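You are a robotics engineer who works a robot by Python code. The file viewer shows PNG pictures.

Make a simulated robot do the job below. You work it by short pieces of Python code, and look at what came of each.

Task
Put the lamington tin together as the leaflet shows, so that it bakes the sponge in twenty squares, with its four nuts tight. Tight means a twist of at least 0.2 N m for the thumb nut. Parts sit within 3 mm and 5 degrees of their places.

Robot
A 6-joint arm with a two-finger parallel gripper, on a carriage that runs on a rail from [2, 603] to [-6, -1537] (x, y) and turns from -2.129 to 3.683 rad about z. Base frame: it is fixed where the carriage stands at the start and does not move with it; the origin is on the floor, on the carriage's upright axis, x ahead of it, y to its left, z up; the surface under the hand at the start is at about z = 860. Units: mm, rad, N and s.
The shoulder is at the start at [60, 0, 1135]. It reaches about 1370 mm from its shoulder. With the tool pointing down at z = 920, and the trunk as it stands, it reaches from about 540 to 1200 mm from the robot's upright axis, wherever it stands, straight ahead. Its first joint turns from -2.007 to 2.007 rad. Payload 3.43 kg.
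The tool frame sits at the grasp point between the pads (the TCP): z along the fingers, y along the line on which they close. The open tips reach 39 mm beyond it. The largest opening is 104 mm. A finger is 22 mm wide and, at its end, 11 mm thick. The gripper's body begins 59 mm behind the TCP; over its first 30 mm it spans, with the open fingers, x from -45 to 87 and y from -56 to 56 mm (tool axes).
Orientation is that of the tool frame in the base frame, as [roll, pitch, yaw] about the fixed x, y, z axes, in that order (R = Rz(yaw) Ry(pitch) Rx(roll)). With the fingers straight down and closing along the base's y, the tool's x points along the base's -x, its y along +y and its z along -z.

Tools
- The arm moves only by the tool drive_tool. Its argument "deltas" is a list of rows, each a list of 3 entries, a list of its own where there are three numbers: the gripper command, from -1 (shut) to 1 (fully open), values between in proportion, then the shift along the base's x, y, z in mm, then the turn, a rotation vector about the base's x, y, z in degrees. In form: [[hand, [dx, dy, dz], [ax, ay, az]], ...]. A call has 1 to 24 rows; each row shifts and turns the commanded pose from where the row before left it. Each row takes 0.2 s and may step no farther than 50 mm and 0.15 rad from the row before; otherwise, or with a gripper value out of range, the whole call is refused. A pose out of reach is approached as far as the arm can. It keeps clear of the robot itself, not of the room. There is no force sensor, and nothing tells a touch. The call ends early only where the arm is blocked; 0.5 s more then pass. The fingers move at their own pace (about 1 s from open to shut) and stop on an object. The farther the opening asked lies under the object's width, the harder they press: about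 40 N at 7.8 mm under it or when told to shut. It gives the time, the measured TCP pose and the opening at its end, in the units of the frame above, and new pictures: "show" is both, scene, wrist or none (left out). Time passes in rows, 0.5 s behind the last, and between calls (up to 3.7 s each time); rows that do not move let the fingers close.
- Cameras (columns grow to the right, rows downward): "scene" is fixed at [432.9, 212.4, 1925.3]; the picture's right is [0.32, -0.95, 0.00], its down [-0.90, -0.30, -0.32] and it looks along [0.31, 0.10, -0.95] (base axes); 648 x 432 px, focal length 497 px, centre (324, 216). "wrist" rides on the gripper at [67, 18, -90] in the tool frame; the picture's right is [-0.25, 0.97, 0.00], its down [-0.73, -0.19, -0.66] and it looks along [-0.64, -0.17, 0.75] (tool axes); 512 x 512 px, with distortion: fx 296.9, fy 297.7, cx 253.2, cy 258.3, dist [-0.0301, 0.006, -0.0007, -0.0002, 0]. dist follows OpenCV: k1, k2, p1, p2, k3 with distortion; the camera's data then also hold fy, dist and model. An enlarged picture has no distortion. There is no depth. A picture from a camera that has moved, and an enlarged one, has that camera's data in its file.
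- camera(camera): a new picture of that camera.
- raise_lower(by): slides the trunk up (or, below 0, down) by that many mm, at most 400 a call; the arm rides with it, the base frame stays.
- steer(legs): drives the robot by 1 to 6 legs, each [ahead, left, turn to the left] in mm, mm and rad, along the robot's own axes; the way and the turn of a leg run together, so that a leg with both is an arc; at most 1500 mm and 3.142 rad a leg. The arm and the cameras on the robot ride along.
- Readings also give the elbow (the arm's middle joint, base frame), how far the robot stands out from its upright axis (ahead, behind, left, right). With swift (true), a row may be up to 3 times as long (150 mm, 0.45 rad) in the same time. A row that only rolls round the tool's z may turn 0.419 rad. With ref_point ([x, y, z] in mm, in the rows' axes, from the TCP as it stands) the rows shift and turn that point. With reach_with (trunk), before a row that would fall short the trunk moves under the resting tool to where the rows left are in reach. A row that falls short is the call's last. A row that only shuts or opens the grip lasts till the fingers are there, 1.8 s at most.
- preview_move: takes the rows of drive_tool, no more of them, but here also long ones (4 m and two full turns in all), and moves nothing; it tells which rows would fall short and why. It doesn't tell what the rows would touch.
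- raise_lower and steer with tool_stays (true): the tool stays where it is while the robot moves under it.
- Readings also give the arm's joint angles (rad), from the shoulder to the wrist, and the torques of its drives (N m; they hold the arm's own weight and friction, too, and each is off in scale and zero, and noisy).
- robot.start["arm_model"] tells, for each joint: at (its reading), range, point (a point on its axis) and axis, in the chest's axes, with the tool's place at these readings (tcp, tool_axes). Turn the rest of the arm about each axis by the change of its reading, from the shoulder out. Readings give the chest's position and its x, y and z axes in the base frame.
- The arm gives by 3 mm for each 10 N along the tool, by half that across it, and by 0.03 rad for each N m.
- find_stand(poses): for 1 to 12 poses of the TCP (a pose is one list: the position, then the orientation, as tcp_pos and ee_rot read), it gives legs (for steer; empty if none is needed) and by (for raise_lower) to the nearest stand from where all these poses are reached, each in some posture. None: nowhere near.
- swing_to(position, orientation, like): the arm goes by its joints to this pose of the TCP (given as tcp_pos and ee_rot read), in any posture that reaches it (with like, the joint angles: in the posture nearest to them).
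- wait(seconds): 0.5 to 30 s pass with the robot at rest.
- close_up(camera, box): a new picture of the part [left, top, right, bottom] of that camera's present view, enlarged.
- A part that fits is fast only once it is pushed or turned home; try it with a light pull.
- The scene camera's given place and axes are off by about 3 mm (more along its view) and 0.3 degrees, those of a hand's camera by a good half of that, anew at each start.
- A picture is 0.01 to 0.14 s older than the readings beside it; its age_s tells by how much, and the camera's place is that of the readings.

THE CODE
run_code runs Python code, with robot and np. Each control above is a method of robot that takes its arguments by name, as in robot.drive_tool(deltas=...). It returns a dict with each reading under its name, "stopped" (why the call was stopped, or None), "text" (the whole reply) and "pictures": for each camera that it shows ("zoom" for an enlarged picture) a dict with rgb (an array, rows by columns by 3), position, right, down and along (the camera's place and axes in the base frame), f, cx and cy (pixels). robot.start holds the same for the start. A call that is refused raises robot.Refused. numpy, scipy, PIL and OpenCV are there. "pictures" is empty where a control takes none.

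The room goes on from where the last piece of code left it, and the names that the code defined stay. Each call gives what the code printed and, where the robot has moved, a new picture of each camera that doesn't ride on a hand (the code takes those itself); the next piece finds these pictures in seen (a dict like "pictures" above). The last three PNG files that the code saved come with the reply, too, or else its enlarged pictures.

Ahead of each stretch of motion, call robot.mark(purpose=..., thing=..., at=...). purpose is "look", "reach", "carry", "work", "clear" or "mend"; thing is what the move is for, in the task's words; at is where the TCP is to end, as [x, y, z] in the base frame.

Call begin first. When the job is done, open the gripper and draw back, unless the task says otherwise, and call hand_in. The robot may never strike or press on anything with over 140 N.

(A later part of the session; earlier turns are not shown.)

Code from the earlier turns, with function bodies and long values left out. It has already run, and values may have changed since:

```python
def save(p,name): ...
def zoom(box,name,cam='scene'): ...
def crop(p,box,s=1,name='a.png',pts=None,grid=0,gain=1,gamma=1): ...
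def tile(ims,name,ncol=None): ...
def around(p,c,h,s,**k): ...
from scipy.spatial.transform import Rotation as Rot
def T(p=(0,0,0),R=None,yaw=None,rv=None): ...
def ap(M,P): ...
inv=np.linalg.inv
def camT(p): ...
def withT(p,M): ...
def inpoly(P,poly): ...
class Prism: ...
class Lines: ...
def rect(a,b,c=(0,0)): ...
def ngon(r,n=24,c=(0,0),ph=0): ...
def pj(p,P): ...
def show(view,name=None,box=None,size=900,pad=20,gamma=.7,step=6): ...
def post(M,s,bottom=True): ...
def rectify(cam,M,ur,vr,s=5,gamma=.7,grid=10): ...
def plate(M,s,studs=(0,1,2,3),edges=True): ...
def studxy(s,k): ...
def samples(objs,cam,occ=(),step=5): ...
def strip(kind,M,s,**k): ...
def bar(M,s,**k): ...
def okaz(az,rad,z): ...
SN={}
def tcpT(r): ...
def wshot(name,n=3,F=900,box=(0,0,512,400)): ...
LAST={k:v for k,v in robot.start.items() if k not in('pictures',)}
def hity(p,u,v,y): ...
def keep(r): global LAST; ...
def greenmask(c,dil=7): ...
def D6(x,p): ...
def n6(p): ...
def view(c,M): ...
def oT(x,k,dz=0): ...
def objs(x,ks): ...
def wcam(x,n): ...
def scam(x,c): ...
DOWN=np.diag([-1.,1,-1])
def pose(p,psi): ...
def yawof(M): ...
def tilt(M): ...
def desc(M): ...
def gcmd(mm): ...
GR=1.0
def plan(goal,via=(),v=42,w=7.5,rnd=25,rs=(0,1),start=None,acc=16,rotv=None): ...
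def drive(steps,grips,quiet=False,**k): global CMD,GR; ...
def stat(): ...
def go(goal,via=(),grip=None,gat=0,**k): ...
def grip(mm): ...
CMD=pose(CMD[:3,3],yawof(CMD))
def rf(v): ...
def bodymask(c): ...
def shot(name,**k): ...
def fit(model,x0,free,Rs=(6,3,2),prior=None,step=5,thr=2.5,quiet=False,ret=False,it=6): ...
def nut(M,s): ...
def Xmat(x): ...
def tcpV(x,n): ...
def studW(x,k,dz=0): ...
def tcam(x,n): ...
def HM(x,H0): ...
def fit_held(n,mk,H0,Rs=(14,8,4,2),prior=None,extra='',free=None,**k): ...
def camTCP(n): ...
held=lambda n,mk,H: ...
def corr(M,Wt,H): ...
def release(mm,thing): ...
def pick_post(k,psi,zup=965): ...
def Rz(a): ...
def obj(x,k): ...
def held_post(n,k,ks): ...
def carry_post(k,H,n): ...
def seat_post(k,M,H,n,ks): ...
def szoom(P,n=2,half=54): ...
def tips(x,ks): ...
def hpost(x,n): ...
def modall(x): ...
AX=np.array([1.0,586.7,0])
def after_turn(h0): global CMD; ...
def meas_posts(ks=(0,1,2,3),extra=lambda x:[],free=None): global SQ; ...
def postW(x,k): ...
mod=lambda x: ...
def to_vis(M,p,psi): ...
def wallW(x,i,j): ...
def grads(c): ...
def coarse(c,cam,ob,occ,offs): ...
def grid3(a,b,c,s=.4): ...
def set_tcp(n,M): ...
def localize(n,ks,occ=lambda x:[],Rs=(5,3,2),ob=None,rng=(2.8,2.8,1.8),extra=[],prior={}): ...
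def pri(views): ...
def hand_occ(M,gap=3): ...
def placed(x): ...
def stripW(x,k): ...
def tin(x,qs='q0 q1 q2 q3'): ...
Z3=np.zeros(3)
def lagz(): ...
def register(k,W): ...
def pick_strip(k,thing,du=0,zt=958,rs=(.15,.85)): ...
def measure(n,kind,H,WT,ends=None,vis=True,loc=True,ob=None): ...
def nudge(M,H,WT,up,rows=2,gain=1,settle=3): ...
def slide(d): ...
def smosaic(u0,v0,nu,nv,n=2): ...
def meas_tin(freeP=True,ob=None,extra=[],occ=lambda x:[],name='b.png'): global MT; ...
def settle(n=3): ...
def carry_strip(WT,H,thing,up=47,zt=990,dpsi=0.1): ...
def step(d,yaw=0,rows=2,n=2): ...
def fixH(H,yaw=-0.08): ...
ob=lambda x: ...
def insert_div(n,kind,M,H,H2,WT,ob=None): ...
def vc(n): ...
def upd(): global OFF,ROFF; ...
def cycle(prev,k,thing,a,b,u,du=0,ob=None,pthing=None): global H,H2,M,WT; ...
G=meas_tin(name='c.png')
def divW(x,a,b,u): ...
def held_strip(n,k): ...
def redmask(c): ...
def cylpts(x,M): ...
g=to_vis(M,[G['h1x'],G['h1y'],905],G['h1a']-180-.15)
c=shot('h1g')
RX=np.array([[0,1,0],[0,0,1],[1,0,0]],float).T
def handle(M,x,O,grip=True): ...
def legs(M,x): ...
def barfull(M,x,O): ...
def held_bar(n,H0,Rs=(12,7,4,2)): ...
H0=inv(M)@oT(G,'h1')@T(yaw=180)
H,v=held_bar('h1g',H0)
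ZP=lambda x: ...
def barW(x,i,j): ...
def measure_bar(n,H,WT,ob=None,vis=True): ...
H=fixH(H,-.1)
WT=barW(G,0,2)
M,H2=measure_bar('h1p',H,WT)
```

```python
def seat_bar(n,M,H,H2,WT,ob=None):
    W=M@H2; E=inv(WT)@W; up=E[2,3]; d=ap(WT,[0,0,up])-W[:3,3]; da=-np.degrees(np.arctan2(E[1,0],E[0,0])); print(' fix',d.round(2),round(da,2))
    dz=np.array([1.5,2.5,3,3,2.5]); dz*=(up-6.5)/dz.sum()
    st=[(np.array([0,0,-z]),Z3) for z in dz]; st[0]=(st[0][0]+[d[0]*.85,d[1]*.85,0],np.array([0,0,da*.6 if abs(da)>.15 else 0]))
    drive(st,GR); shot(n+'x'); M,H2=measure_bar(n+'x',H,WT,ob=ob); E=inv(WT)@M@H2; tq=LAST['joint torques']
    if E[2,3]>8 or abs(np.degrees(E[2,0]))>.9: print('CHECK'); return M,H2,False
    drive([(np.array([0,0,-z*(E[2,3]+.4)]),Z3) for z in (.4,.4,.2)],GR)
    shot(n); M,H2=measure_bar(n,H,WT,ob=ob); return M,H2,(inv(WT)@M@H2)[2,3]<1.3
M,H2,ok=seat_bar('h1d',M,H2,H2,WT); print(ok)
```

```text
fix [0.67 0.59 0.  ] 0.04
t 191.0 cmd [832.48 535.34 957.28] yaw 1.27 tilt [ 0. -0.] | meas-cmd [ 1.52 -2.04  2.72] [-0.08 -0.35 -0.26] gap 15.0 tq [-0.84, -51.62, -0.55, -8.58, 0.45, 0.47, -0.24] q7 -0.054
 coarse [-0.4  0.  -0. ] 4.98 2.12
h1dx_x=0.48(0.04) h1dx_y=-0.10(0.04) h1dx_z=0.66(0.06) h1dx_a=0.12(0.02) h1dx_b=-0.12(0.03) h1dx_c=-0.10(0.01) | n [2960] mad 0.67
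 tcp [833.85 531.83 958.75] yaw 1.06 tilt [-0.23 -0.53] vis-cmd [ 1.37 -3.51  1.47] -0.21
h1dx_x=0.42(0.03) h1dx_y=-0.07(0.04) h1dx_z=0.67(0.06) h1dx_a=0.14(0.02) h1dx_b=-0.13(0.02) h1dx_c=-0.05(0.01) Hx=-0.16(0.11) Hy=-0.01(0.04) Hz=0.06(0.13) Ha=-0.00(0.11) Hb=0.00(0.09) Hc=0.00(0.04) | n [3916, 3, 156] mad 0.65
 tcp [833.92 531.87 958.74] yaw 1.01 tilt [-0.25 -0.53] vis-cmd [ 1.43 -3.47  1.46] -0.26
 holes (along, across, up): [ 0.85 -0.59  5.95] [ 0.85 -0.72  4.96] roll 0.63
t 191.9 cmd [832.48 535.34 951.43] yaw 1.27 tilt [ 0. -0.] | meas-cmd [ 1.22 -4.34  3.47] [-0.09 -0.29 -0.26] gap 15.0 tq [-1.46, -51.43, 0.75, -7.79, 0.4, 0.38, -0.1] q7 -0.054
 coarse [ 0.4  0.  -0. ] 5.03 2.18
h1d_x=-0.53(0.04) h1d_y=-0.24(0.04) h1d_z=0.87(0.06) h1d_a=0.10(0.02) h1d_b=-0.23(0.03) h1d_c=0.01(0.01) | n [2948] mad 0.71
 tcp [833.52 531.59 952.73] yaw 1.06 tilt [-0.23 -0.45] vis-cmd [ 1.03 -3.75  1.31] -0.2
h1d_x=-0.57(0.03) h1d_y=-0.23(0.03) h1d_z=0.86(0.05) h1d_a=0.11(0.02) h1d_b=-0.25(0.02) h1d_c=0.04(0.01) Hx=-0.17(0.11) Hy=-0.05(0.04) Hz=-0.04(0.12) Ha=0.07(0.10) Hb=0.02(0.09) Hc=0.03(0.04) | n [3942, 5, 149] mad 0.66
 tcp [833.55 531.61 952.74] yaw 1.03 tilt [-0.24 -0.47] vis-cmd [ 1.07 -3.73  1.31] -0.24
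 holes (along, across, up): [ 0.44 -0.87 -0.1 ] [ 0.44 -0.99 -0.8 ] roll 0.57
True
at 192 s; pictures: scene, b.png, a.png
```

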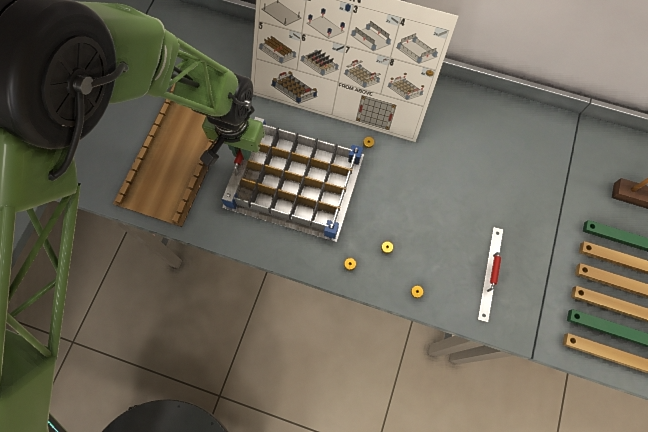

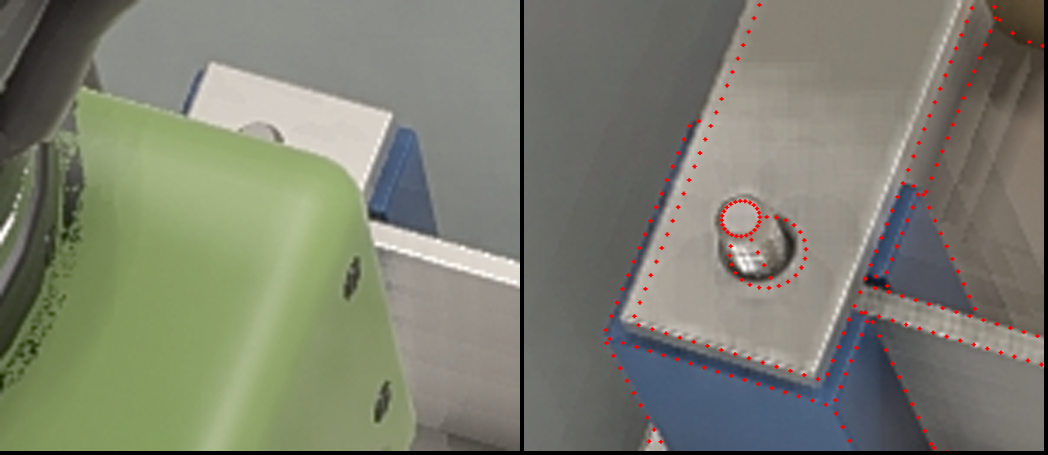

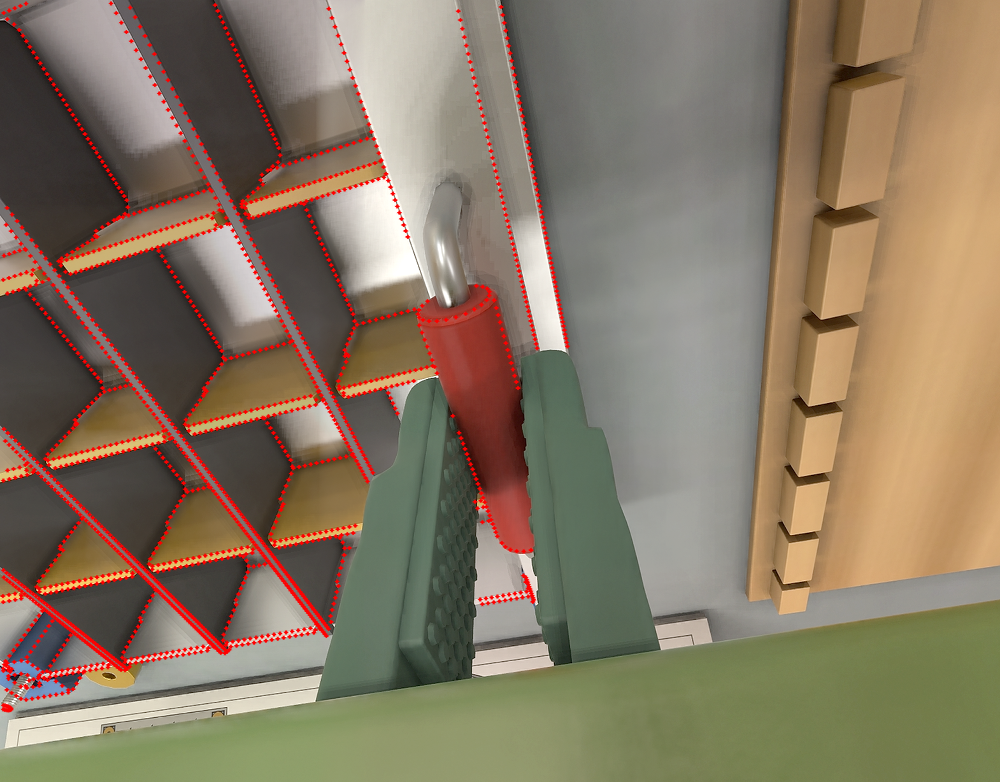

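```python
BARS={}
def barsW(x,k): return barW(x,*BARS[k])@T([x[k+'u'],x[k+'v'],x[k+'w']],yaw=x[k+'t'])
BARS['B1']=(0,2); G.update(B1u=0.,B1v=0.,B1w=0.,B1t=0.)
def tin2(x): return tin(x)+sum([[bar(barsW(x,k),x,bottom=False),Prism([rect(84,15)],5,42,barsW(x,k),use=False)] for k in BARS],[])
Mh=M.copy()
G=meas_tin(ob=tin2,extra=['B1u','B1v','B1t'],occ=lambda x:hand_occ(Mh,15),name='c.png')
M,v=localize('h1d','',ob=tin2,Rs=(8,5,3,2)); print((inv(WT)@M@H2)[:3,3])
```

```text
Px=834.83(0.05) Py=414.84(0.05) Pa=1.17(0.03) q0x=0.14(1.00) q0y=-0.03(1.00) q0a=0.17(1.00) q1x=-0.06(0.12) q1y=0.19(0.11) q1a=0.44(0.38) q2x=-0.02(0.14) q2y=-0.03(0.16) q2a=-0.46(0.54) q3x=0.02(0.13) q3y=0.12(0.11) q3a=0.61(0.40) L1u=-0.21(0.14) L1v=0.12(0.07) L1t=-0.05(0.05) L2u=-0.01(0.14) L2v=-0.07(0.07) L2t=-0.11(0.06) S1u=0.09(1.00) S1v=0.49(0.35) S1t=-0.07(0.49) S2u=-0.14(0.68) S2v=-0.22(0.07) S2t=-0.03(0.06) G1u=0.36(0.13) G1v=0.50(0.06) G1t=-0.04(0.04) G2u=-0.46(0.13) G2v=-0.16(0.07) G2t=-0.06(0.05) G3u=-0.77(0.14) G3v=0.12(0.07) G3t=0.05(0.06) K1u=-0.04(0.26) K1v=0.16(0.09) K1t=-0.25(0.07) K2u=-0.17(0.27) K2v=-0.10(0.07) K2t=-0.05(0.05) K3u=0.13(0.31) K3v=-0.36(0.07) K3t=-0.24(0.05) K4u=0.22(0.32) K4v=-0.13(0.07) K4t=-0.12(0.05) B1u=0.26(0.18) B1v=-0.05(0.19) B1t=-0.02(0.15) | n [5872] mad 0.18
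   L1 [-94.25  -0.53  42.06] 90.11
   L2 [93.43 -0.24 42.06] 89.89
   S1 [ -0.09 117.3   42.06] -0.2
   S2 [  -0.46 -117.71   42.06] 0.05
   G1 [-47.25  -0.47  42.06] 89.96
   G2 [-0.41 -0.34 42.06] 89.94
   G3 [46.71 -0.59 42.06] 89.94
   K1 [-0.61 70.18 42.06] -0.16
   K2 [-0.33 22.9  42.06] 0.04
   K3 [ -0.61 -23.79  42.06] -0.17
   K4 [ -0.36 -71.26  42.06] 0.11
 coarse [0.  0.4 0.6] 5.14 2.14
h1d_x=-0.05(0.03) h1d_y=0.35(0.03) h1d_z=-0.17(0.05) h1d_a=0.02(0.02) h1d_b=-0.15(0.02) h1d_c=0.08(0.01) | n [3104] mad 0.28
 tcp [833.02 532.18 953.77] yaw 0.99 tilt [-0.16 -0.37] vis-cmd [ 0.54 -3.16  2.34] -0.27
[-0.153 -0.289  0.587]
at 192 s; pictures: c.png
```

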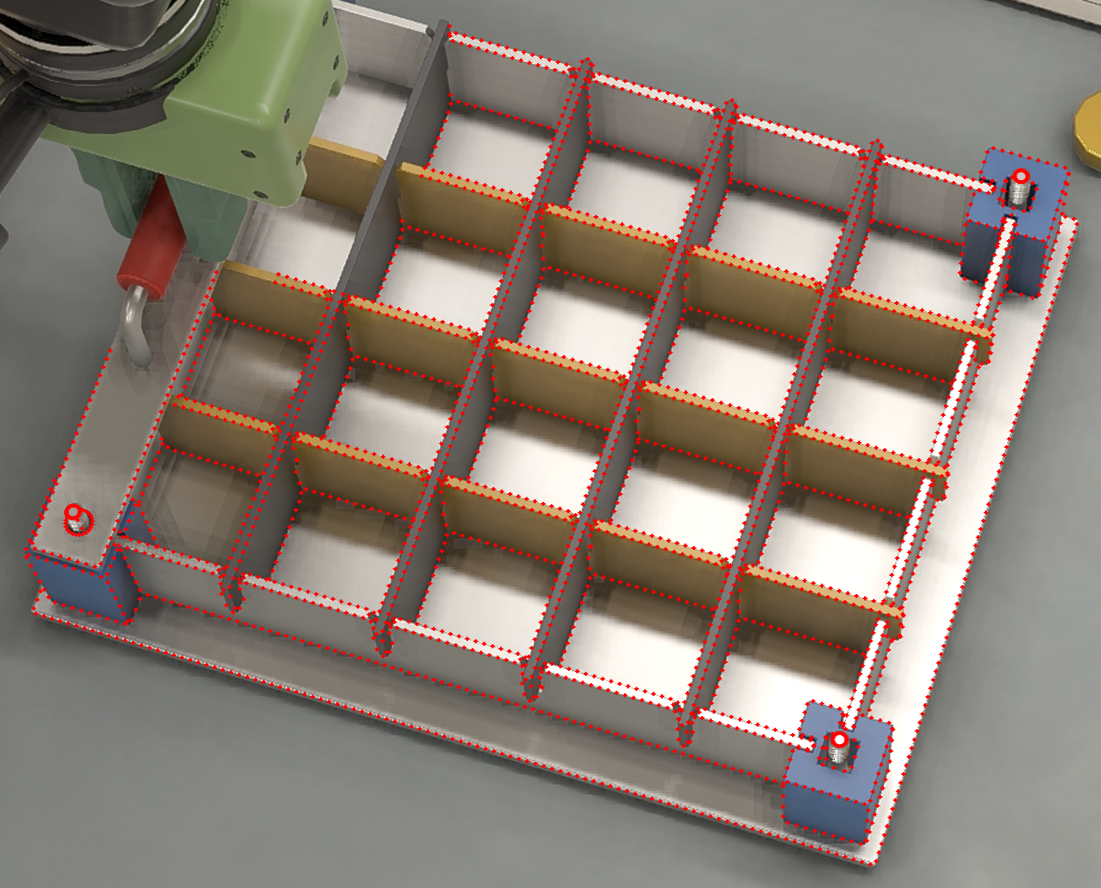

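```python
OFF=-vc('h1d'); OFF[2]=-1.8; OFF[:2]=(OFF[:2]-vc('h1g')[:2])/2
p=np.array([G['h2x'],G['h2y'],905])+OFF
print(robot.preview_move(deltas=[[0,[0,0,45],[0,0,0]],[0,list(p+[0,0,70]-CMD[:3,3]-[0,0,45]),[0,0,2]],[0,[0,0,-70],[0,0,0]]])['text'])
release(36,'handle bar')
robot.mark(purpose='reach',thing='handle bar',at=list(p))
if go(pose(p,G['h2a']+.2),via=[[*CMD[:2,3],1003],[p[0],p[1],975]],rnd=12,rs=(.1,.8)):
    grip(5); shot('h2g')
    M,v=localize('h2g','h2 n4',occ=lambda x:legs(oT(x,'h2'),x),rng=(2.8,2.8,1.2))
    H0=inv(M)@oT(G,'h2'); print(H0[:3,3])
    H,v=held_bar('h2g',H0); show(v,'a.png',size=800,box=[0,0,1570,1227]);
```

```text
every row is in reach
t 196.9 cmd [765.12 -58.76 903.2 ] yaw 3.53 tilt [ 0. -0.] | meas-cmd [-0.12 -2.14  1.9 ] [-0.13 -0.24 -0.34] gap 35.7 tq [-0.56, -58.71, 0.2, -12.16, 0.29, 0.44, 0.05] q7 -0.78
t 197.6 cmd [765.12 -58.76 903.2 ] yaw 3.53 tilt [ 0. -0.] | meas-cmd [-0.12 -2.24  1.7 ] [-0.13 -0.24 -0.34] gap 14.8 tq [-2.75, -60.14, 2.34, -12.69, 0.41, 0.23, -0.12] q7 -0.78
 coarse [ 0.8  0.8 -1.2] 4.02 1.04
h2g_x=-0.00(1.00) h2g_y=1.34(0.08) h2g_z=-1.20(0.27) h2g_a=-0.00(0.09) h2g_b=0.03(0.09) h2g_c=-0.05(0.04) | n [172] mad 0.15
 tcp [764.97 -61.6  905.13] yaw 3.22 tilt [-0.22 -0.37] vis-cmd [-0.14 -2.84  1.93] -0.31
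[-1.004 -0.054 44.9  ]
Hx=-0.86(0.15) Hy=0.04(0.05) Hz=-0.12(0.20) Ha=-0.82(0.11) Hb=-0.03(0.14) Hc=0.01(0.04) | n [267] mad 0.13
 held [-1.87 -0.01 44.78] rot [-1.06  0.33 -0.1 ]
at 198 s; pictures: scene, a.png
```

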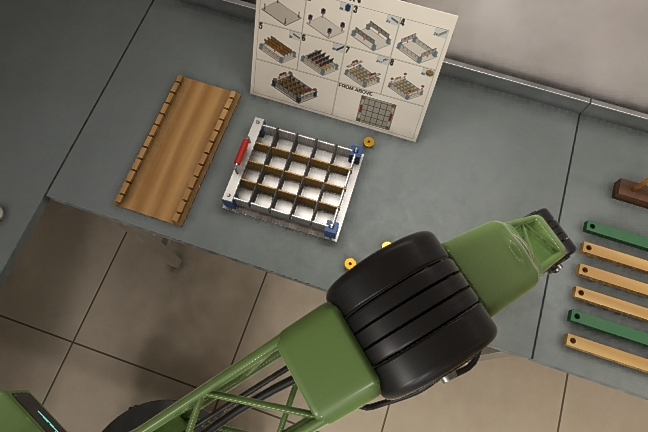

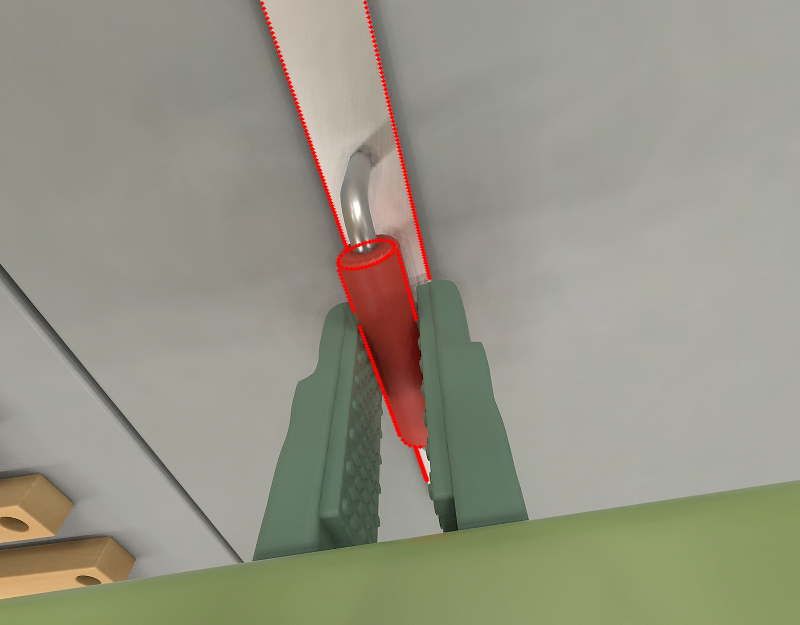

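```python
G=meas_tin(ob=tin2,extra=['B1u','B1v','B1t'],name='c.png')
H=fixH(H,-.15); OFF=np.array([-0.5,3.0,-1.8])
WT=barW(G,1,3); carry_strip(WT,H,'handle bar',up=17,zt=985,dpsi=.25)
shot('h2p'); M,H2=measure_bar('h2p',H,WT,ob=tin2)
```

```text
Px=834.84(0.05) Py=414.85(0.05) Pa=1.17(0.03) q0x=0.14(0.22) q0y=-0.05(0.14) q0a=0.23(0.54) q1x=-0.06(0.12) q1y=0.19(0.11) q1a=0.46(0.38) q2x=0.00(0.14) q2y=-0.02(0.12) q2a=-0.40(0.48) q3x=0.02(0.13) q3y=0.11(0.11) q3a=0.58(0.40) L1u=-0.21(0.14) L1v=0.11(0.07) L1t=-0.06(0.05) L2u=-0.04(0.13) L2v=-0.06(0.06) L2t=-0.10(0.05) S1u=0.09(1.00) S1v=0.55(0.17) S1t=0.00(0.18) S2u=-0.17(0.67) S2v=-0.22(0.07) S2t=-0.03(0.06) G1u=0.36(0.13) G1v=0.51(0.06) G1t=-0.04(0.04) G2u=-0.48(0.13) G2v=-0.15(0.06) G2t=-0.06(0.04) G3u=-0.80(0.13) G3v=0.13(0.06) G3t=0.06(0.04) K1u=-0.09(0.23) K1v=0.14(0.07) K1t=-0.25(0.05) K2u=-0.19(0.27) K2v=-0.11(0.07) K2t=-0.04(0.05) K3u=0.17(0.31) K3v=-0.37(0.07) K3t=-0.24(0.05) K4u=0.25(0.33) K4v=-0.14(0.07) K4t=-0.11(0.05) B1u=0.43(0.14) B1v=-0.26(0.07) B1t=-0.05(0.05) | n [6559] mad 0.16
   L1 [-94.24  -0.53  42.06] 90.1
   L2 [93.42 -0.26 42.06] 89.89
   S1 [ -0.09 117.36  42.06] -0.13
   S2 [  -0.49 -117.72   42.06] 0.05
   G1 [-47.26  -0.46  42.06] 89.95
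   G2 [-0.42 -0.36 42.06] 89.94
   G3 [46.7  -0.62 42.06] 89.94
   K1 [-0.66 70.17 42.06] -0.16
   K2 [-0.35 22.89 42.06] 0.04
   K3 [ -0.57 -23.79  42.06] -0.17
   K4 [ -0.33 -71.27  42.06] 0.11
[835.1  298.13 953.49] yaw 1.03 tilt [-1.05 -0.35]
t 200.9 cmd [834.88 300.3  968.71] yaw 1.28 tilt [ 0. -0.] | meas-cmd [ 0.92 -2.    3.49] [ 0.03  0.   -0.55] gap 14.8 tq [-1.27, -51.88, 1.21, -10.41, 0.11, 0.36, -0.1] q7 -0.344
 coarse [-0.4  0.8  0.6] 4.98 1.78
h2p_x=0.13(0.04) h2p_y=1.18(0.04) h2p_z=0.00(0.07) h2p_a=0.06(0.03) h2p_b=-0.01(0.03) h2p_c=-0.05(0.01) | n [2691] mad 0.32
 tcp [835.3  298.17 971.17] yaw 0.74 tilt [-0.01 -0.09] vis-cmd [ 0.42 -2.13  2.46] -0.53
h2p_x=0.15(0.03) h2p_y=1.23(0.03) h2p_z=0.02(0.06) h2p_a=0.07(0.02) h2p_b=-0.03(0.02) h2p_c=-0.03(0.01) Hx=0.01(0.11) Hy=-0.04(0.04) Hz=0.00(0.13) Ha=0.03(0.10) Hb=-0.01(0.09) Hc=0.08(0.04) | n [3659, 0, 147] mad 0.30
 tcp [835.27 298.22 971.15] yaw 0.72 tilt [-0.02 -0.11] vis-cmd [ 0.39 -2.08  2.44] -0.55
 holes (along, across, up): [-0.02  0.24 17.28] [-0.01  1.48 18.  ] roll 1.02
at 201 s; pictures: scene, c.png, b.png, a.png
```

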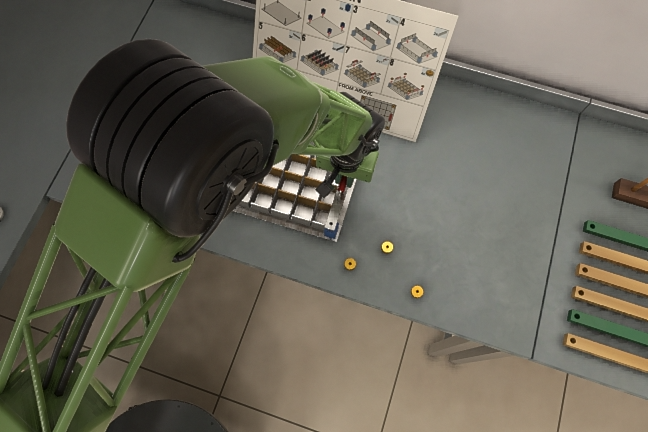

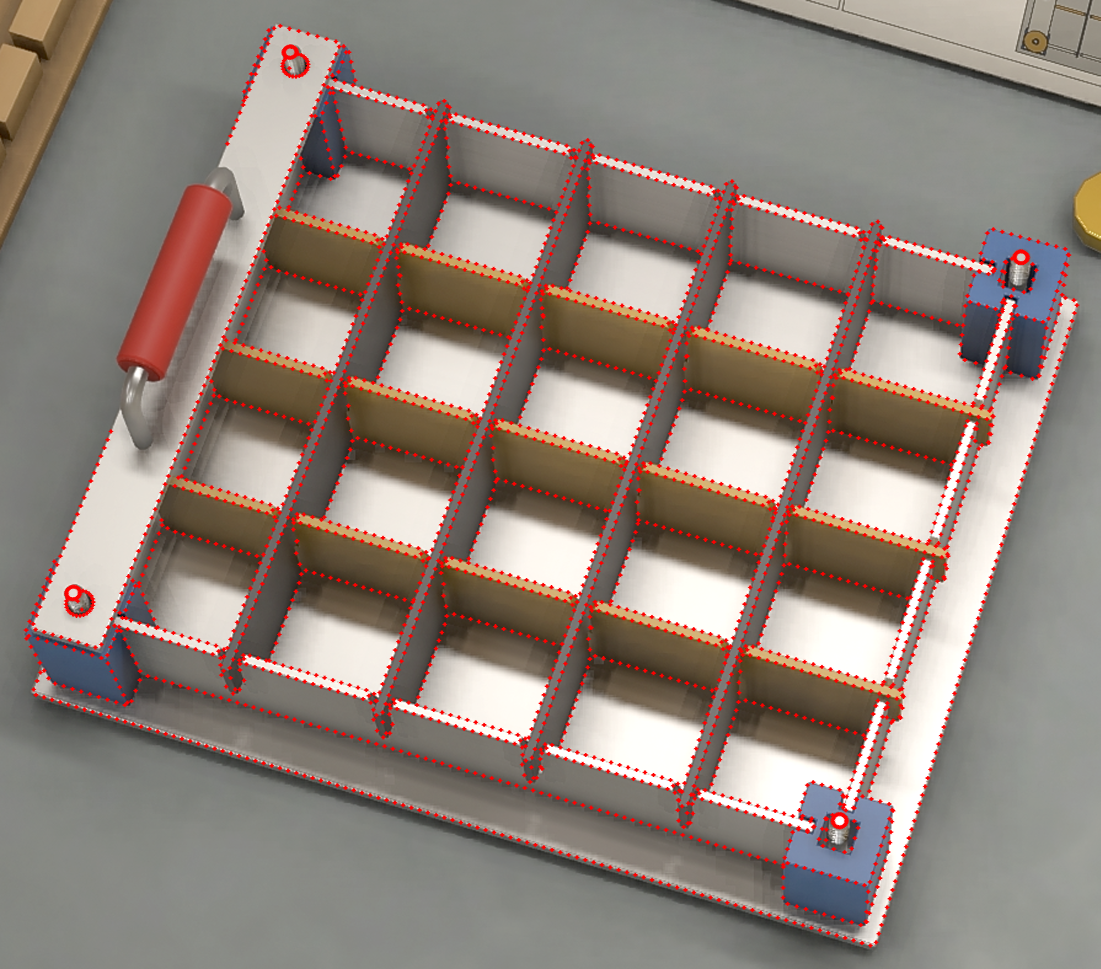

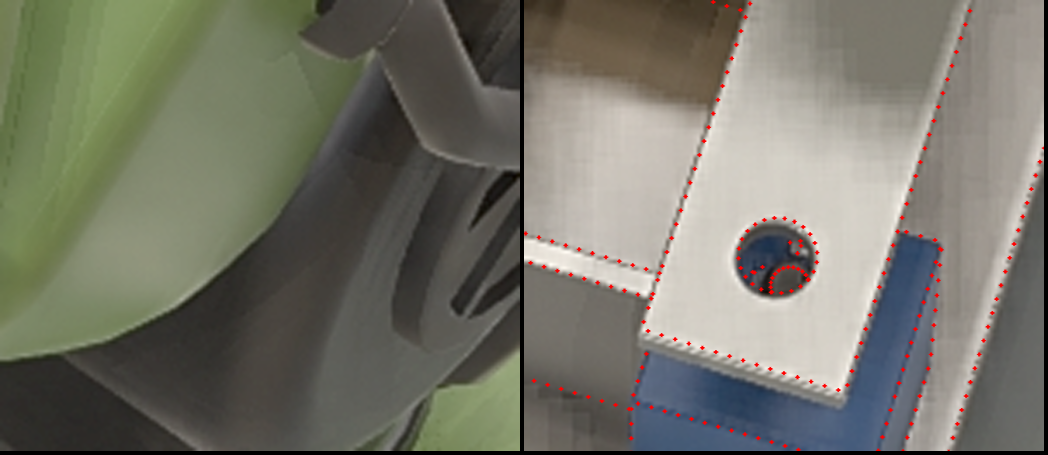

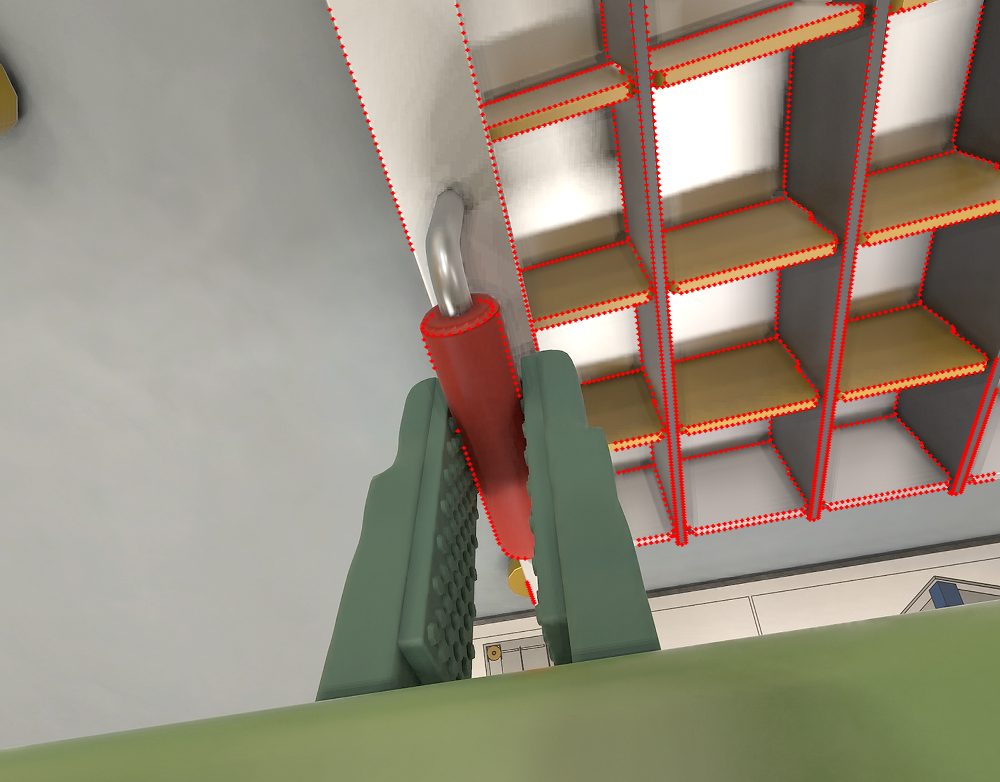

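```python
H2=H2.copy(); H2[0,3]+=.25
M,H2,ok=seat_bar('h2d',M,H2,H2,WT,ob=tin2); print(ok)
```

```text
fix [ 0.28 -0.85  0.  ] 0.38
t 202.2 cmd [835.12 299.58 957.57] yaw 1.50 tilt [ 0. -0.] | meas-cmd [ 1.98 -1.78  2.43] [ 0.03  0.06 -0.78] gap 14.8 tq [-2.07, -53.12, 1.63, -10.71, 0.18, 0.42, -0.07] q7 -0.346
 coarse [0.  0.  0.6] 4.93 1.71
h2dx_x=-0.01(0.03) h2dx_y=0.37(0.04) h2dx_z=-0.17(0.07) h2dx_a=0.06(0.03) h2dx_b=-0.09(0.03) h2dx_c=0.03(0.01) | n [2563] mad 0.34
 tcp [836.44 296.73 959.46] yaw 0.78 tilt [ 0.02 -0.02] vis-cmd [ 1.32 -2.84  1.89] -0.73
h2dx_x=0.05(0.03) h2dx_y=0.50(0.03) h2dx_z=-0.15(0.06) h2dx_a=0.11(0.02) h2dx_b=-0.12(0.02) h2dx_c=0.07(0.01) Hx=-0.22(0.11) Hy=-0.00(0.04) Hz=-0.03(0.13) Ha=0.02(0.11) Hb=0.02(0.09) Hc=0.02(0.04) | n [3475, 0, 144] mad 0.30
 tcp [836.38 296.87 959.44] yaw 0.73 tilt [-0.02 -0.05] vis-cmd [ 1.27 -2.71  1.87] -0.77
 holes (along, across, up): [ 0.99 -1.17  5.47] [1.   0.12 6.43] roll 0.99
t 203.3 cmd [835.12 299.58 951.22] yaw 1.50 tilt [ 0. -0.] | meas-cmd [ 0.48 -0.68  2.38] [ 0.09 -0.11 -0.21] gap 14.8 tq [-1.64, -53.34, 1.52, -11.16, 0.28, 0.53, -0.29] q7 -0.358
 coarse [-0.4  0.  -0.6] 4.88 1.73
h2d_x=0.32(0.03) h2d_y=0.02(0.03) h2d_z=0.58(0.06) h2d_a=0.03(0.03) h2d_b=0.01(0.03) h2d_c=-0.01(0.01) | n [2572] mad 0.35
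 tcp [835.56 297.28 953.41] yaw 1.29 tilt [-0.05 -0.23] vis-cmd [ 0.45 -2.3   2.18] -0.21
h2d_x=0.33(0.02) h2d_y=0.04(0.03) h2d_z=0.59(0.06) h2d_a=0.04(0.02) h2d_b=-0.00(0.02) h2d_c=0.00(0.01) Hx=-0.22(0.11) Hy=-0.00(0.04) Hz=-0.04(0.13) Ha=0.04(0.11) Hb=0.02(0.09) Hc=0.03(0.04) | n [3498, 1, 141] mad 0.33
 tcp [835.55 297.3  953.4 ] yaw 1.28 tilt [-0.06 -0.25] vis-cmd [ 0.43 -2.28  2.18] -0.22
 holes (along, across, up): [ 0.32  0.14 -0.24] [ 0.32 -0.32  0.11] roll 0.93
True
at 203 s; pictures: scene, b.png, a.png
```

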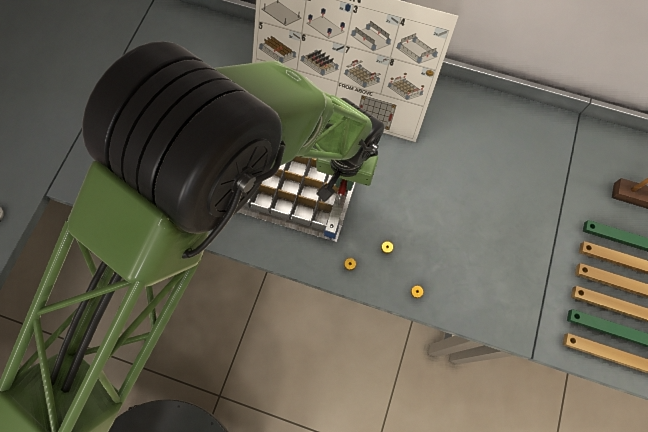

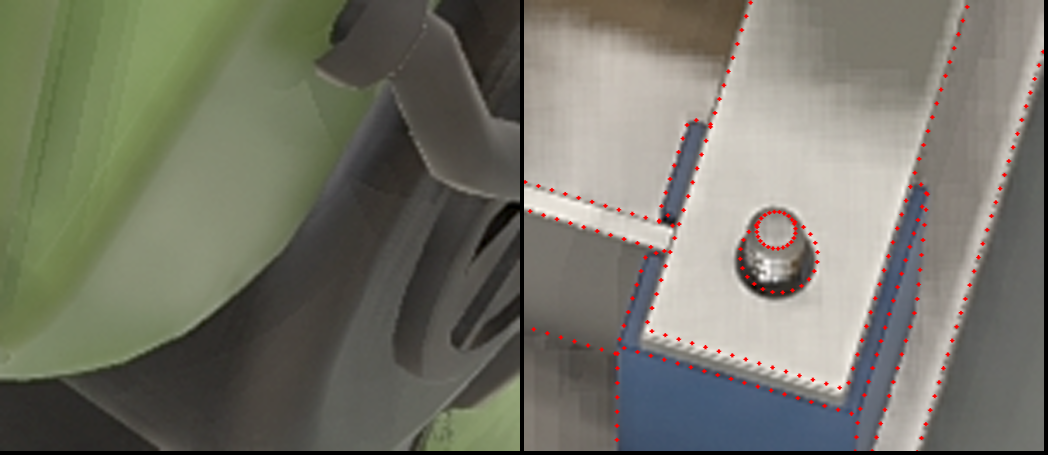

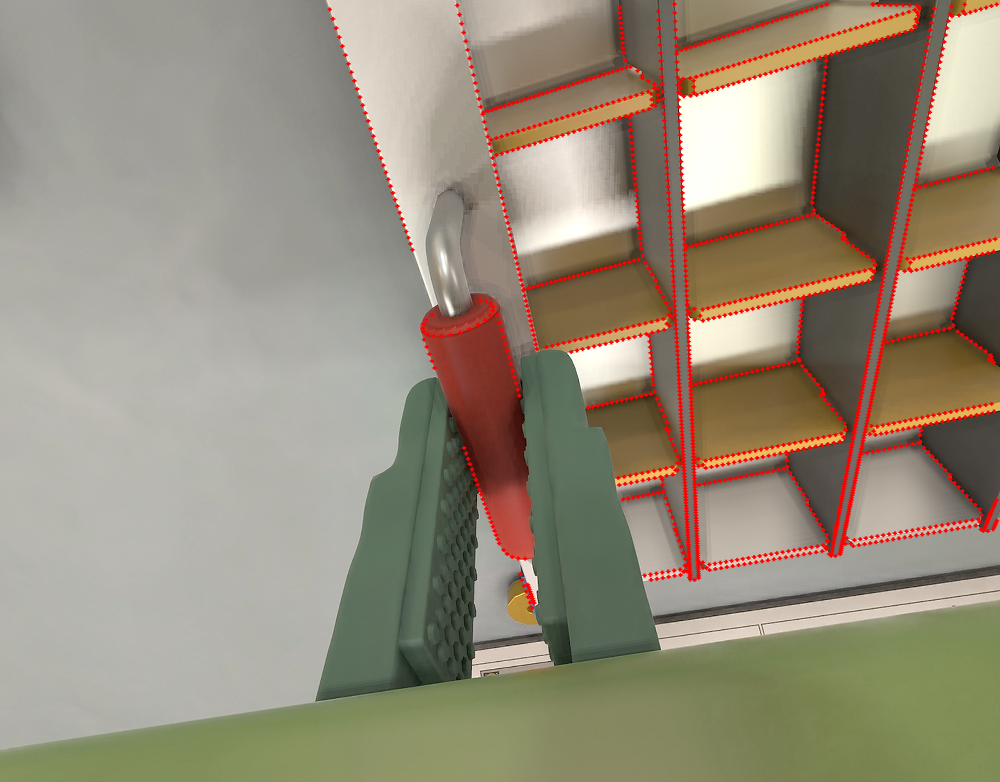

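```python
BARS['B2']=(1,3); G.update(B2u=0.,B2v=0.,B2w=0.,B2t=0.)
ct=withT(SN['b1g'],Xmat(G))
for gap,n in ((26.0,'b1g'),(36,'h1h'),(50.6,'b1h')):
    mk=greenmask(SN[n],0); 
    pr=pj(ct,[[11,s*(gap/2+4.16),39-.1835*(104.1-gap)] for s in(-1,1)]); print(gap,pr.round(1).tolist())
tile([around(SN[n],pj(ct,[11,s*(g/2+4.16),39-.1835*(104.1-g)])[0],30,6,pts=pj(ct,[[11,s*(g/2+4.16),39-.1835*(104.1-g)]])) for g,n in ((26.0,'b1g'),(36,'h1h')) for s in(-1,1)],'a.png')
```

```text
26.0 [[645.1, 592.8], [883.6, 534.5]]
36 [[613.8, 594.6], [918.6, 519.7]]
50.6 [[569.9, 597.0], [969.0, 498.3]]
at 203 s; pictures: a.png
```

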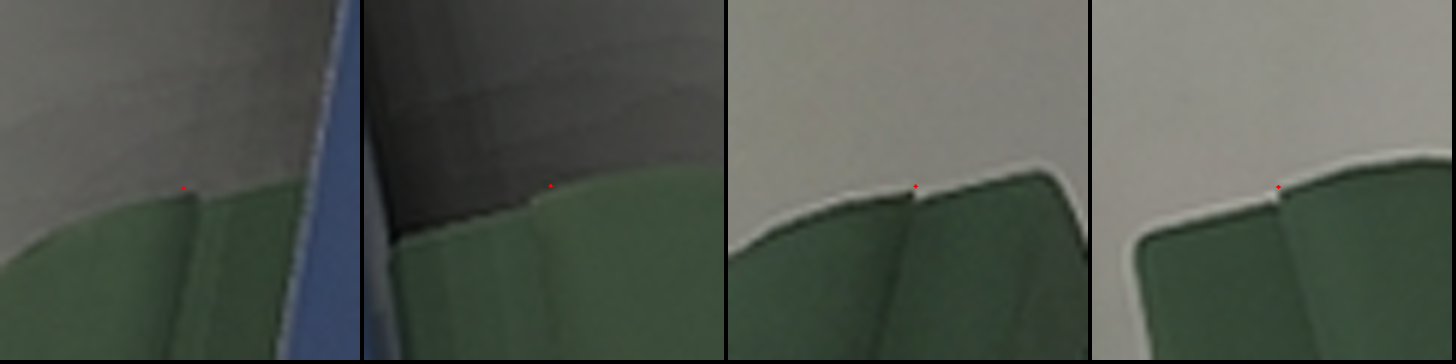

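```python
ZN=888.4
OFF=np.array([-0.6,2.5,-1.9])
release(34,'handle bar')
def pick_nut(k,psi,via,rs=(.15,.9)):
    psi=G[k+'a']+15+30*round((psi-G[k+'a']-15)/30)
    p=np.array([G[k+'x'],G[k+'y'],ZN])+OFF
    robot.mark(purpose='reach',thing='thumb nut',at=list(p))
    rv=[0,0,psi+.3-PSI()]
    ok=drive(plan(pose(p,psi+.3),via=via+[[p[0],p[1],962]],rnd=12,rs=rs,w=8.3,rotv=rv),gcmd(34))
    if ok: grip(15); shot(k+'g')
    return ok
def PSI():
    """unwrapped tool yaw, from the wrist joint"""
    az=np.degrees(np.arctan2(CMD[1,3]-AX[1],CMD[0,3]-AX[0])); e=az-np.degrees(LAST['joint angles'][6]); y=yawof(CMD)
    return y+360*round((e-y)/360)
pick_nut('n3',82,[[*CMD[:2,3],1005]])
crop(SN['n3g'],[0,0,1570,1227],.7,'a.png'); zoom([200,130,320,250],'b.png','wrist');
```

```text
t 207.7 cmd [686.24 236.61 886.5 ] yaw 83.06 tilt [ 0. -0.] | meas-cmd [ 0.66 -2.01  3.  ] [ 0.31  0.17 -0.69] gap 33.6 tq [-0.45, -48.58, 0.34, -5.59, 0.4, 0.47, 0.06] q7 -1.936
t 208.4 cmd [686.24 236.61 886.5 ] yaw 83.06 tilt [ 0. -0.] | meas-cmd [ 0.66 -1.91  2.8 ] [ 0.31  0.17 -0.69] gap 25.1 tq [-1.6, -50.34, 1.26, -5.28, 0.37, 0.17, -0.14] q7 -1.936
at 208 s; pictures: scene, a.png, b.png
```

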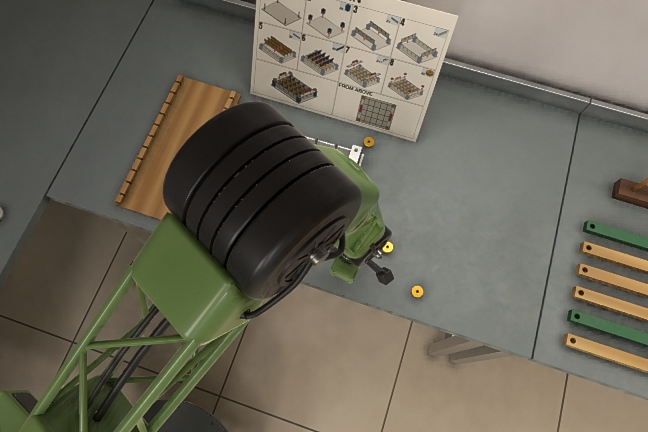

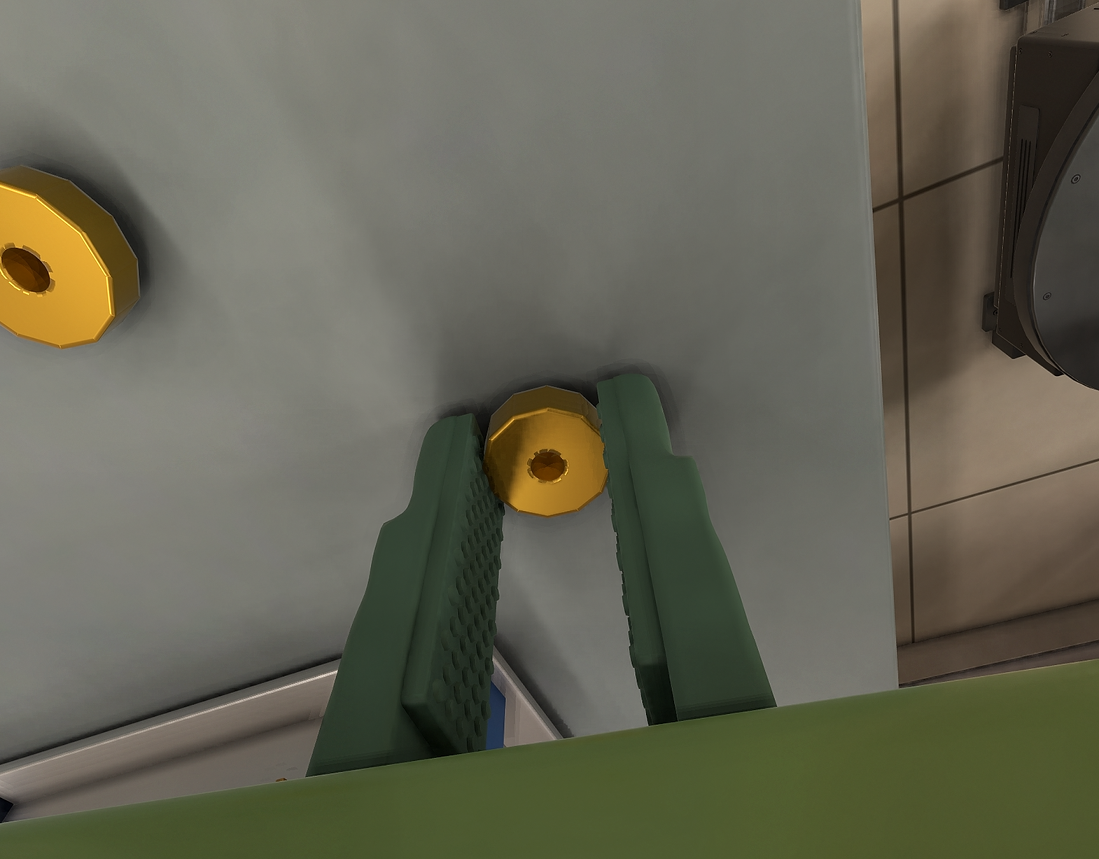

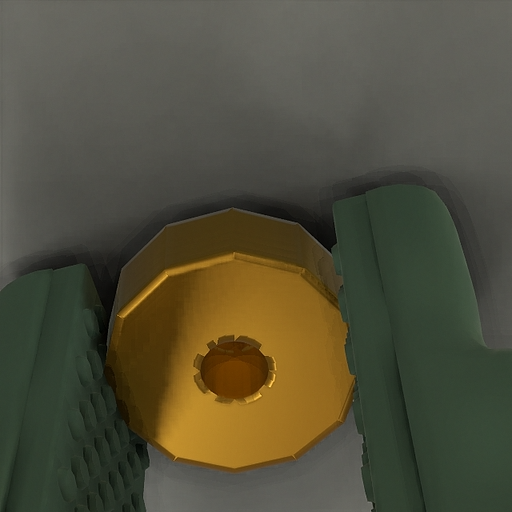

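```python
def nut(M,s): return Prism([ngon(s['nr'],12)],s['nh']-s['nt'],s['nh'],M,vert=False)
def held_nut(n,H0,Rs=(12,7,4,2),zs=.15,free=None):
    x=dict(G); x.update({q:0. for q in n6('H')})
    mod=lambda x:[(tcam(x,n),[nut(HM(x,H0),x)],[])]
    x=fit(mod,x,free or n6('H'),Rs=Rs,prior={'Ha':.4,'Hb':.4,'Hc':3,'Hz':zs},step=3); H=HM(x,H0)
    print(' held',H[:3,3].round(2),'rot',Rot.from_matrix(H[:3,:3]@DOWN).as_euler('xyz',degrees=True).round(2)); return H,mod(x)[0]
M,v=localize('n3g','',ob=lambda x:objs(x,'n2')+tin2(x),rng=(2.8,2.8,1.8))
H0=inv(M)@oT(G,'n3'); print(H0[:3,3]); H0[1,3]=0
H,v=held_nut('n3g',H0); show(v,'a.png',size=600,step=4)
def carry_nut(k,H,up=6,via=None,q7=-2.86):
    S=studW(G,k,G['rh']); az=np.degrees(np.arctan2(S[1]-AX[1],S[0]-AX[0])); psi=az-np.degrees(q7)
    p=S+[0,0,up]-Rz(psi)@DOWN@H[:3,3]+OFF
    robot.mark(purpose='carry',thing='thumb nut',at=list(p))
    via=via or [[*CMD[:2,3],980],[p[0],p[1],980]]
    if len(via[-1])==1: via[-1]=[p[0],p[1],via[-1][0]]
    return drive(plan(pose(p,psi),via=via,rnd=12,rs=(.08,.92),w=8.3,rotv=[0,0,psi-PSI()])+settle(2),GR)
OFF=-(vc('n3g')+vc('h2d'))/2
carry_nut(3,H); c=shot('n3p'); crop(c,[0,0,1570,1227],.7,'b.png'); save(szoom(studW(G,3,55)),'c.png'); print(LAST['text'])
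```

```text
coarse [-2.  -0.4 -1.2] 4.39 2.16
n3g_x=0.57(0.08) n3g_y=1.80(0.09) n3g_z=1.04(0.16) n3g_a=-0.02(0.06) n3g_b=-0.03(0.06) n3g_c=0.06(0.04) | n [314] mad 0.19
 tcp [686.77 233.97 888.38] yaw 82.35 tilt [0.43 0.08] vis-cmd [ 0.52 -2.64  1.88] -0.71
[ 0.059 -0.126 28.14 ]
Hx=0.28(0.10) Hy=-0.05(0.09) Hz=0.04(0.13) Ha=0.11(0.35) Hb=0.28(0.28) Hc=-0.16(0.90) | n [178] mad 0.44
 held [ 0.34 -0.05 28.18] rot [ 0.74 -0.05 74.43]
t 211.1 cmd [742.63 298.03 953.22] yaw 142.44 tilt [ 0. -0.] | meas-cmd [-0.43 -1.63  0.78] [ 0.08 -0.14 -0.26] gap 25.1 tq [-1.47, -48.05, -0.11, -7.73, 0.39, 0.2, 0.23] q7 -2.857
t: 211.1
tcp_pos: [742.2, 296.4, 954.0]
ee_rot: [-3.139, -0.001, -0.66]
finger_gap: 25.1
joint angles: [-0.005, 0.801, 0.0, 1.974, 0.003, 0.367, -2.857]
joint torques: [-1.47, -48.05, -0.11, -7.73, 0.39, 0.2, 0.23]
elbow: [545.6, 373.6, 1582.3]
joints allow a turn about the tool's z of: [5.76, -0.175]
trunk travel left (down, up): [-750.0, 240.0]
robot x, y, heading: [2.5, 588.7, -0.378]
stands out: [987.0, 279.0, 403.0, 2240.0]
chest position: [1.0, 586.8, 1134.9]
chest axes: [[0.9294, -0.3692, 0.0001], [0.3692, 0.9294, 0.0], [-0.0001, 0.0, 1.0]]
at 211 s; pictures: scene, a.png, b.png, c.png
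```

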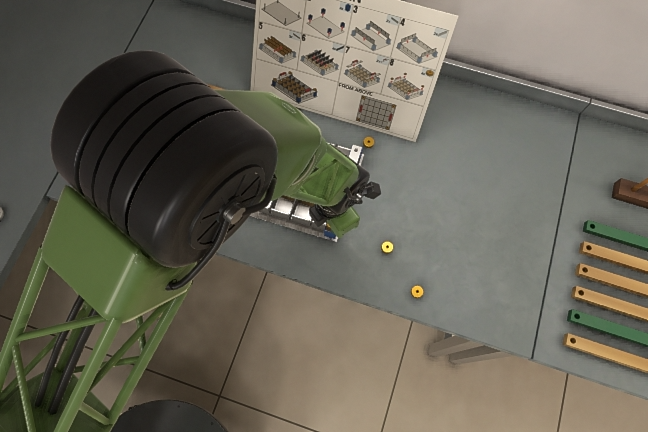

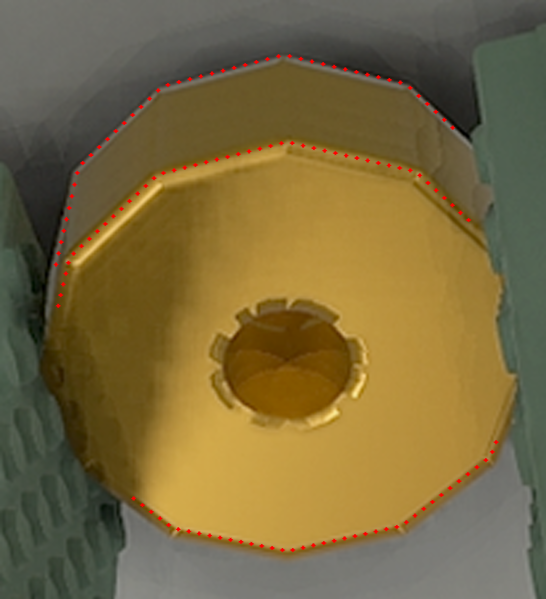

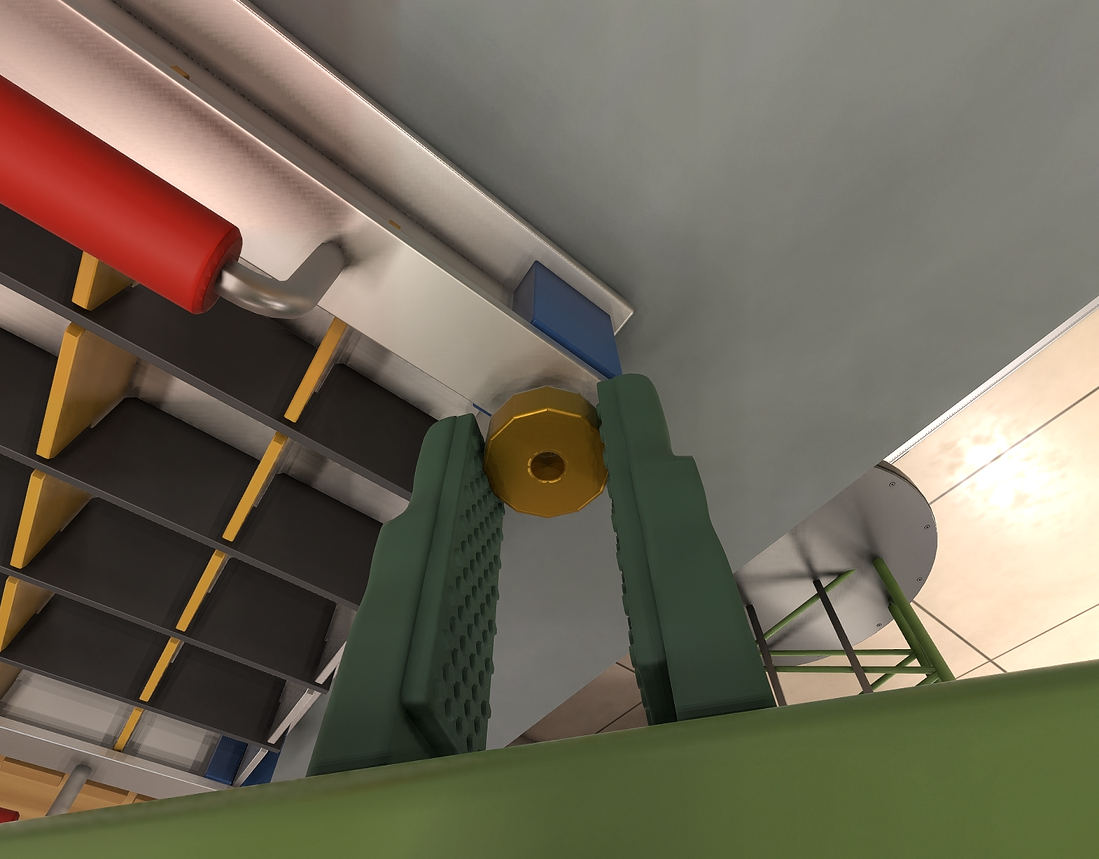

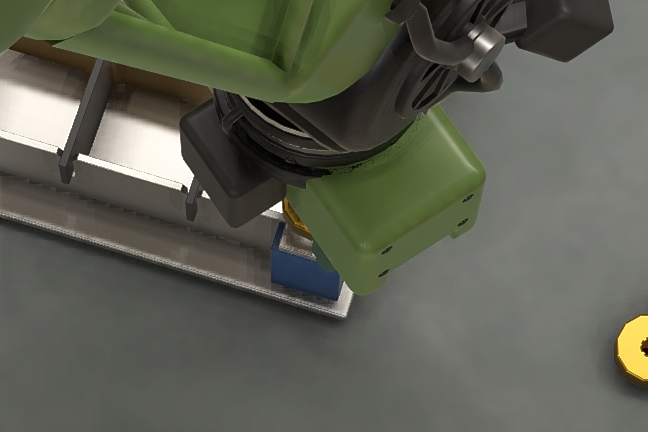

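```python
NUTS={}
def tin3(x): return tin2(x)+[nut(T(studW(x,k,z),yaw=a),x) for k,(z,a) in NUTS.items()]
def nut_state(n,k,H,extra=[],vis='a.png',refit=False):
    if refit: H,_=held_nut(n,H,Rs=(8,5,3,2),zs=1)
    M,v=localize(n,'',ob=tin3,occ=lambda x:[nut(tcpV(x,n)@H,x)],Rs=(6,4,3,2),extra=extra,prior={q:1 for q in extra})
    W=M@H; d=W[:3,3]-studW(G,k,G['rh']); print(' nut bottom from stud tip',d.round(2),'tilt',np.degrees([-W[1,2],W[0,2]]).round(2),'mount',LAST['joint torques'][4:])
    if vis: show(v,vis,box=[0,0,1570,1227],size=1000,step=9)
    return M,H,d
M,H2,d=nut_state('n3p',3,H,extra=['B2u','B2v','B2t','B2w'],refit=True)
```

```text
Hx=0.18(0.19) Hy=0.11(0.10) Hz=-1.12(0.28) Ha=0.04(0.34) Hb=0.37(0.28) Hc=0.11(0.86) | n [171] mad 0.26
 held [ 0.52  0.06 27.06] rot [ 1.11  0.01 74.54]
 coarse [-0.8 -1.6 -0.6] 5.28 1.96
n3p_x=0.25(0.04) n3p_y=1.74(0.04) n3p_z=0.75(0.07) n3p_a=0.08(0.03) n3p_b=-0.01(0.03) n3p_c=0.08(0.01) B2u=-0.38(0.25) B2v=0.36(0.13) B2t=0.24(0.05) B2w=-0.52(0.35) | n [2736] mad 0.25
 tcp [743.52 295.35 955.4 ] yaw 142.04 tilt [ 0.13 -0.06] vis-cmd [ 0.88 -2.68  2.17] -0.41
 nut bottom from stud tip [ 0.51 -0.37  7.27] tilt [-0.3  -1.08] mount [0.39, 0.2, 0.23]
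at 211 s; pictures: a.png
```

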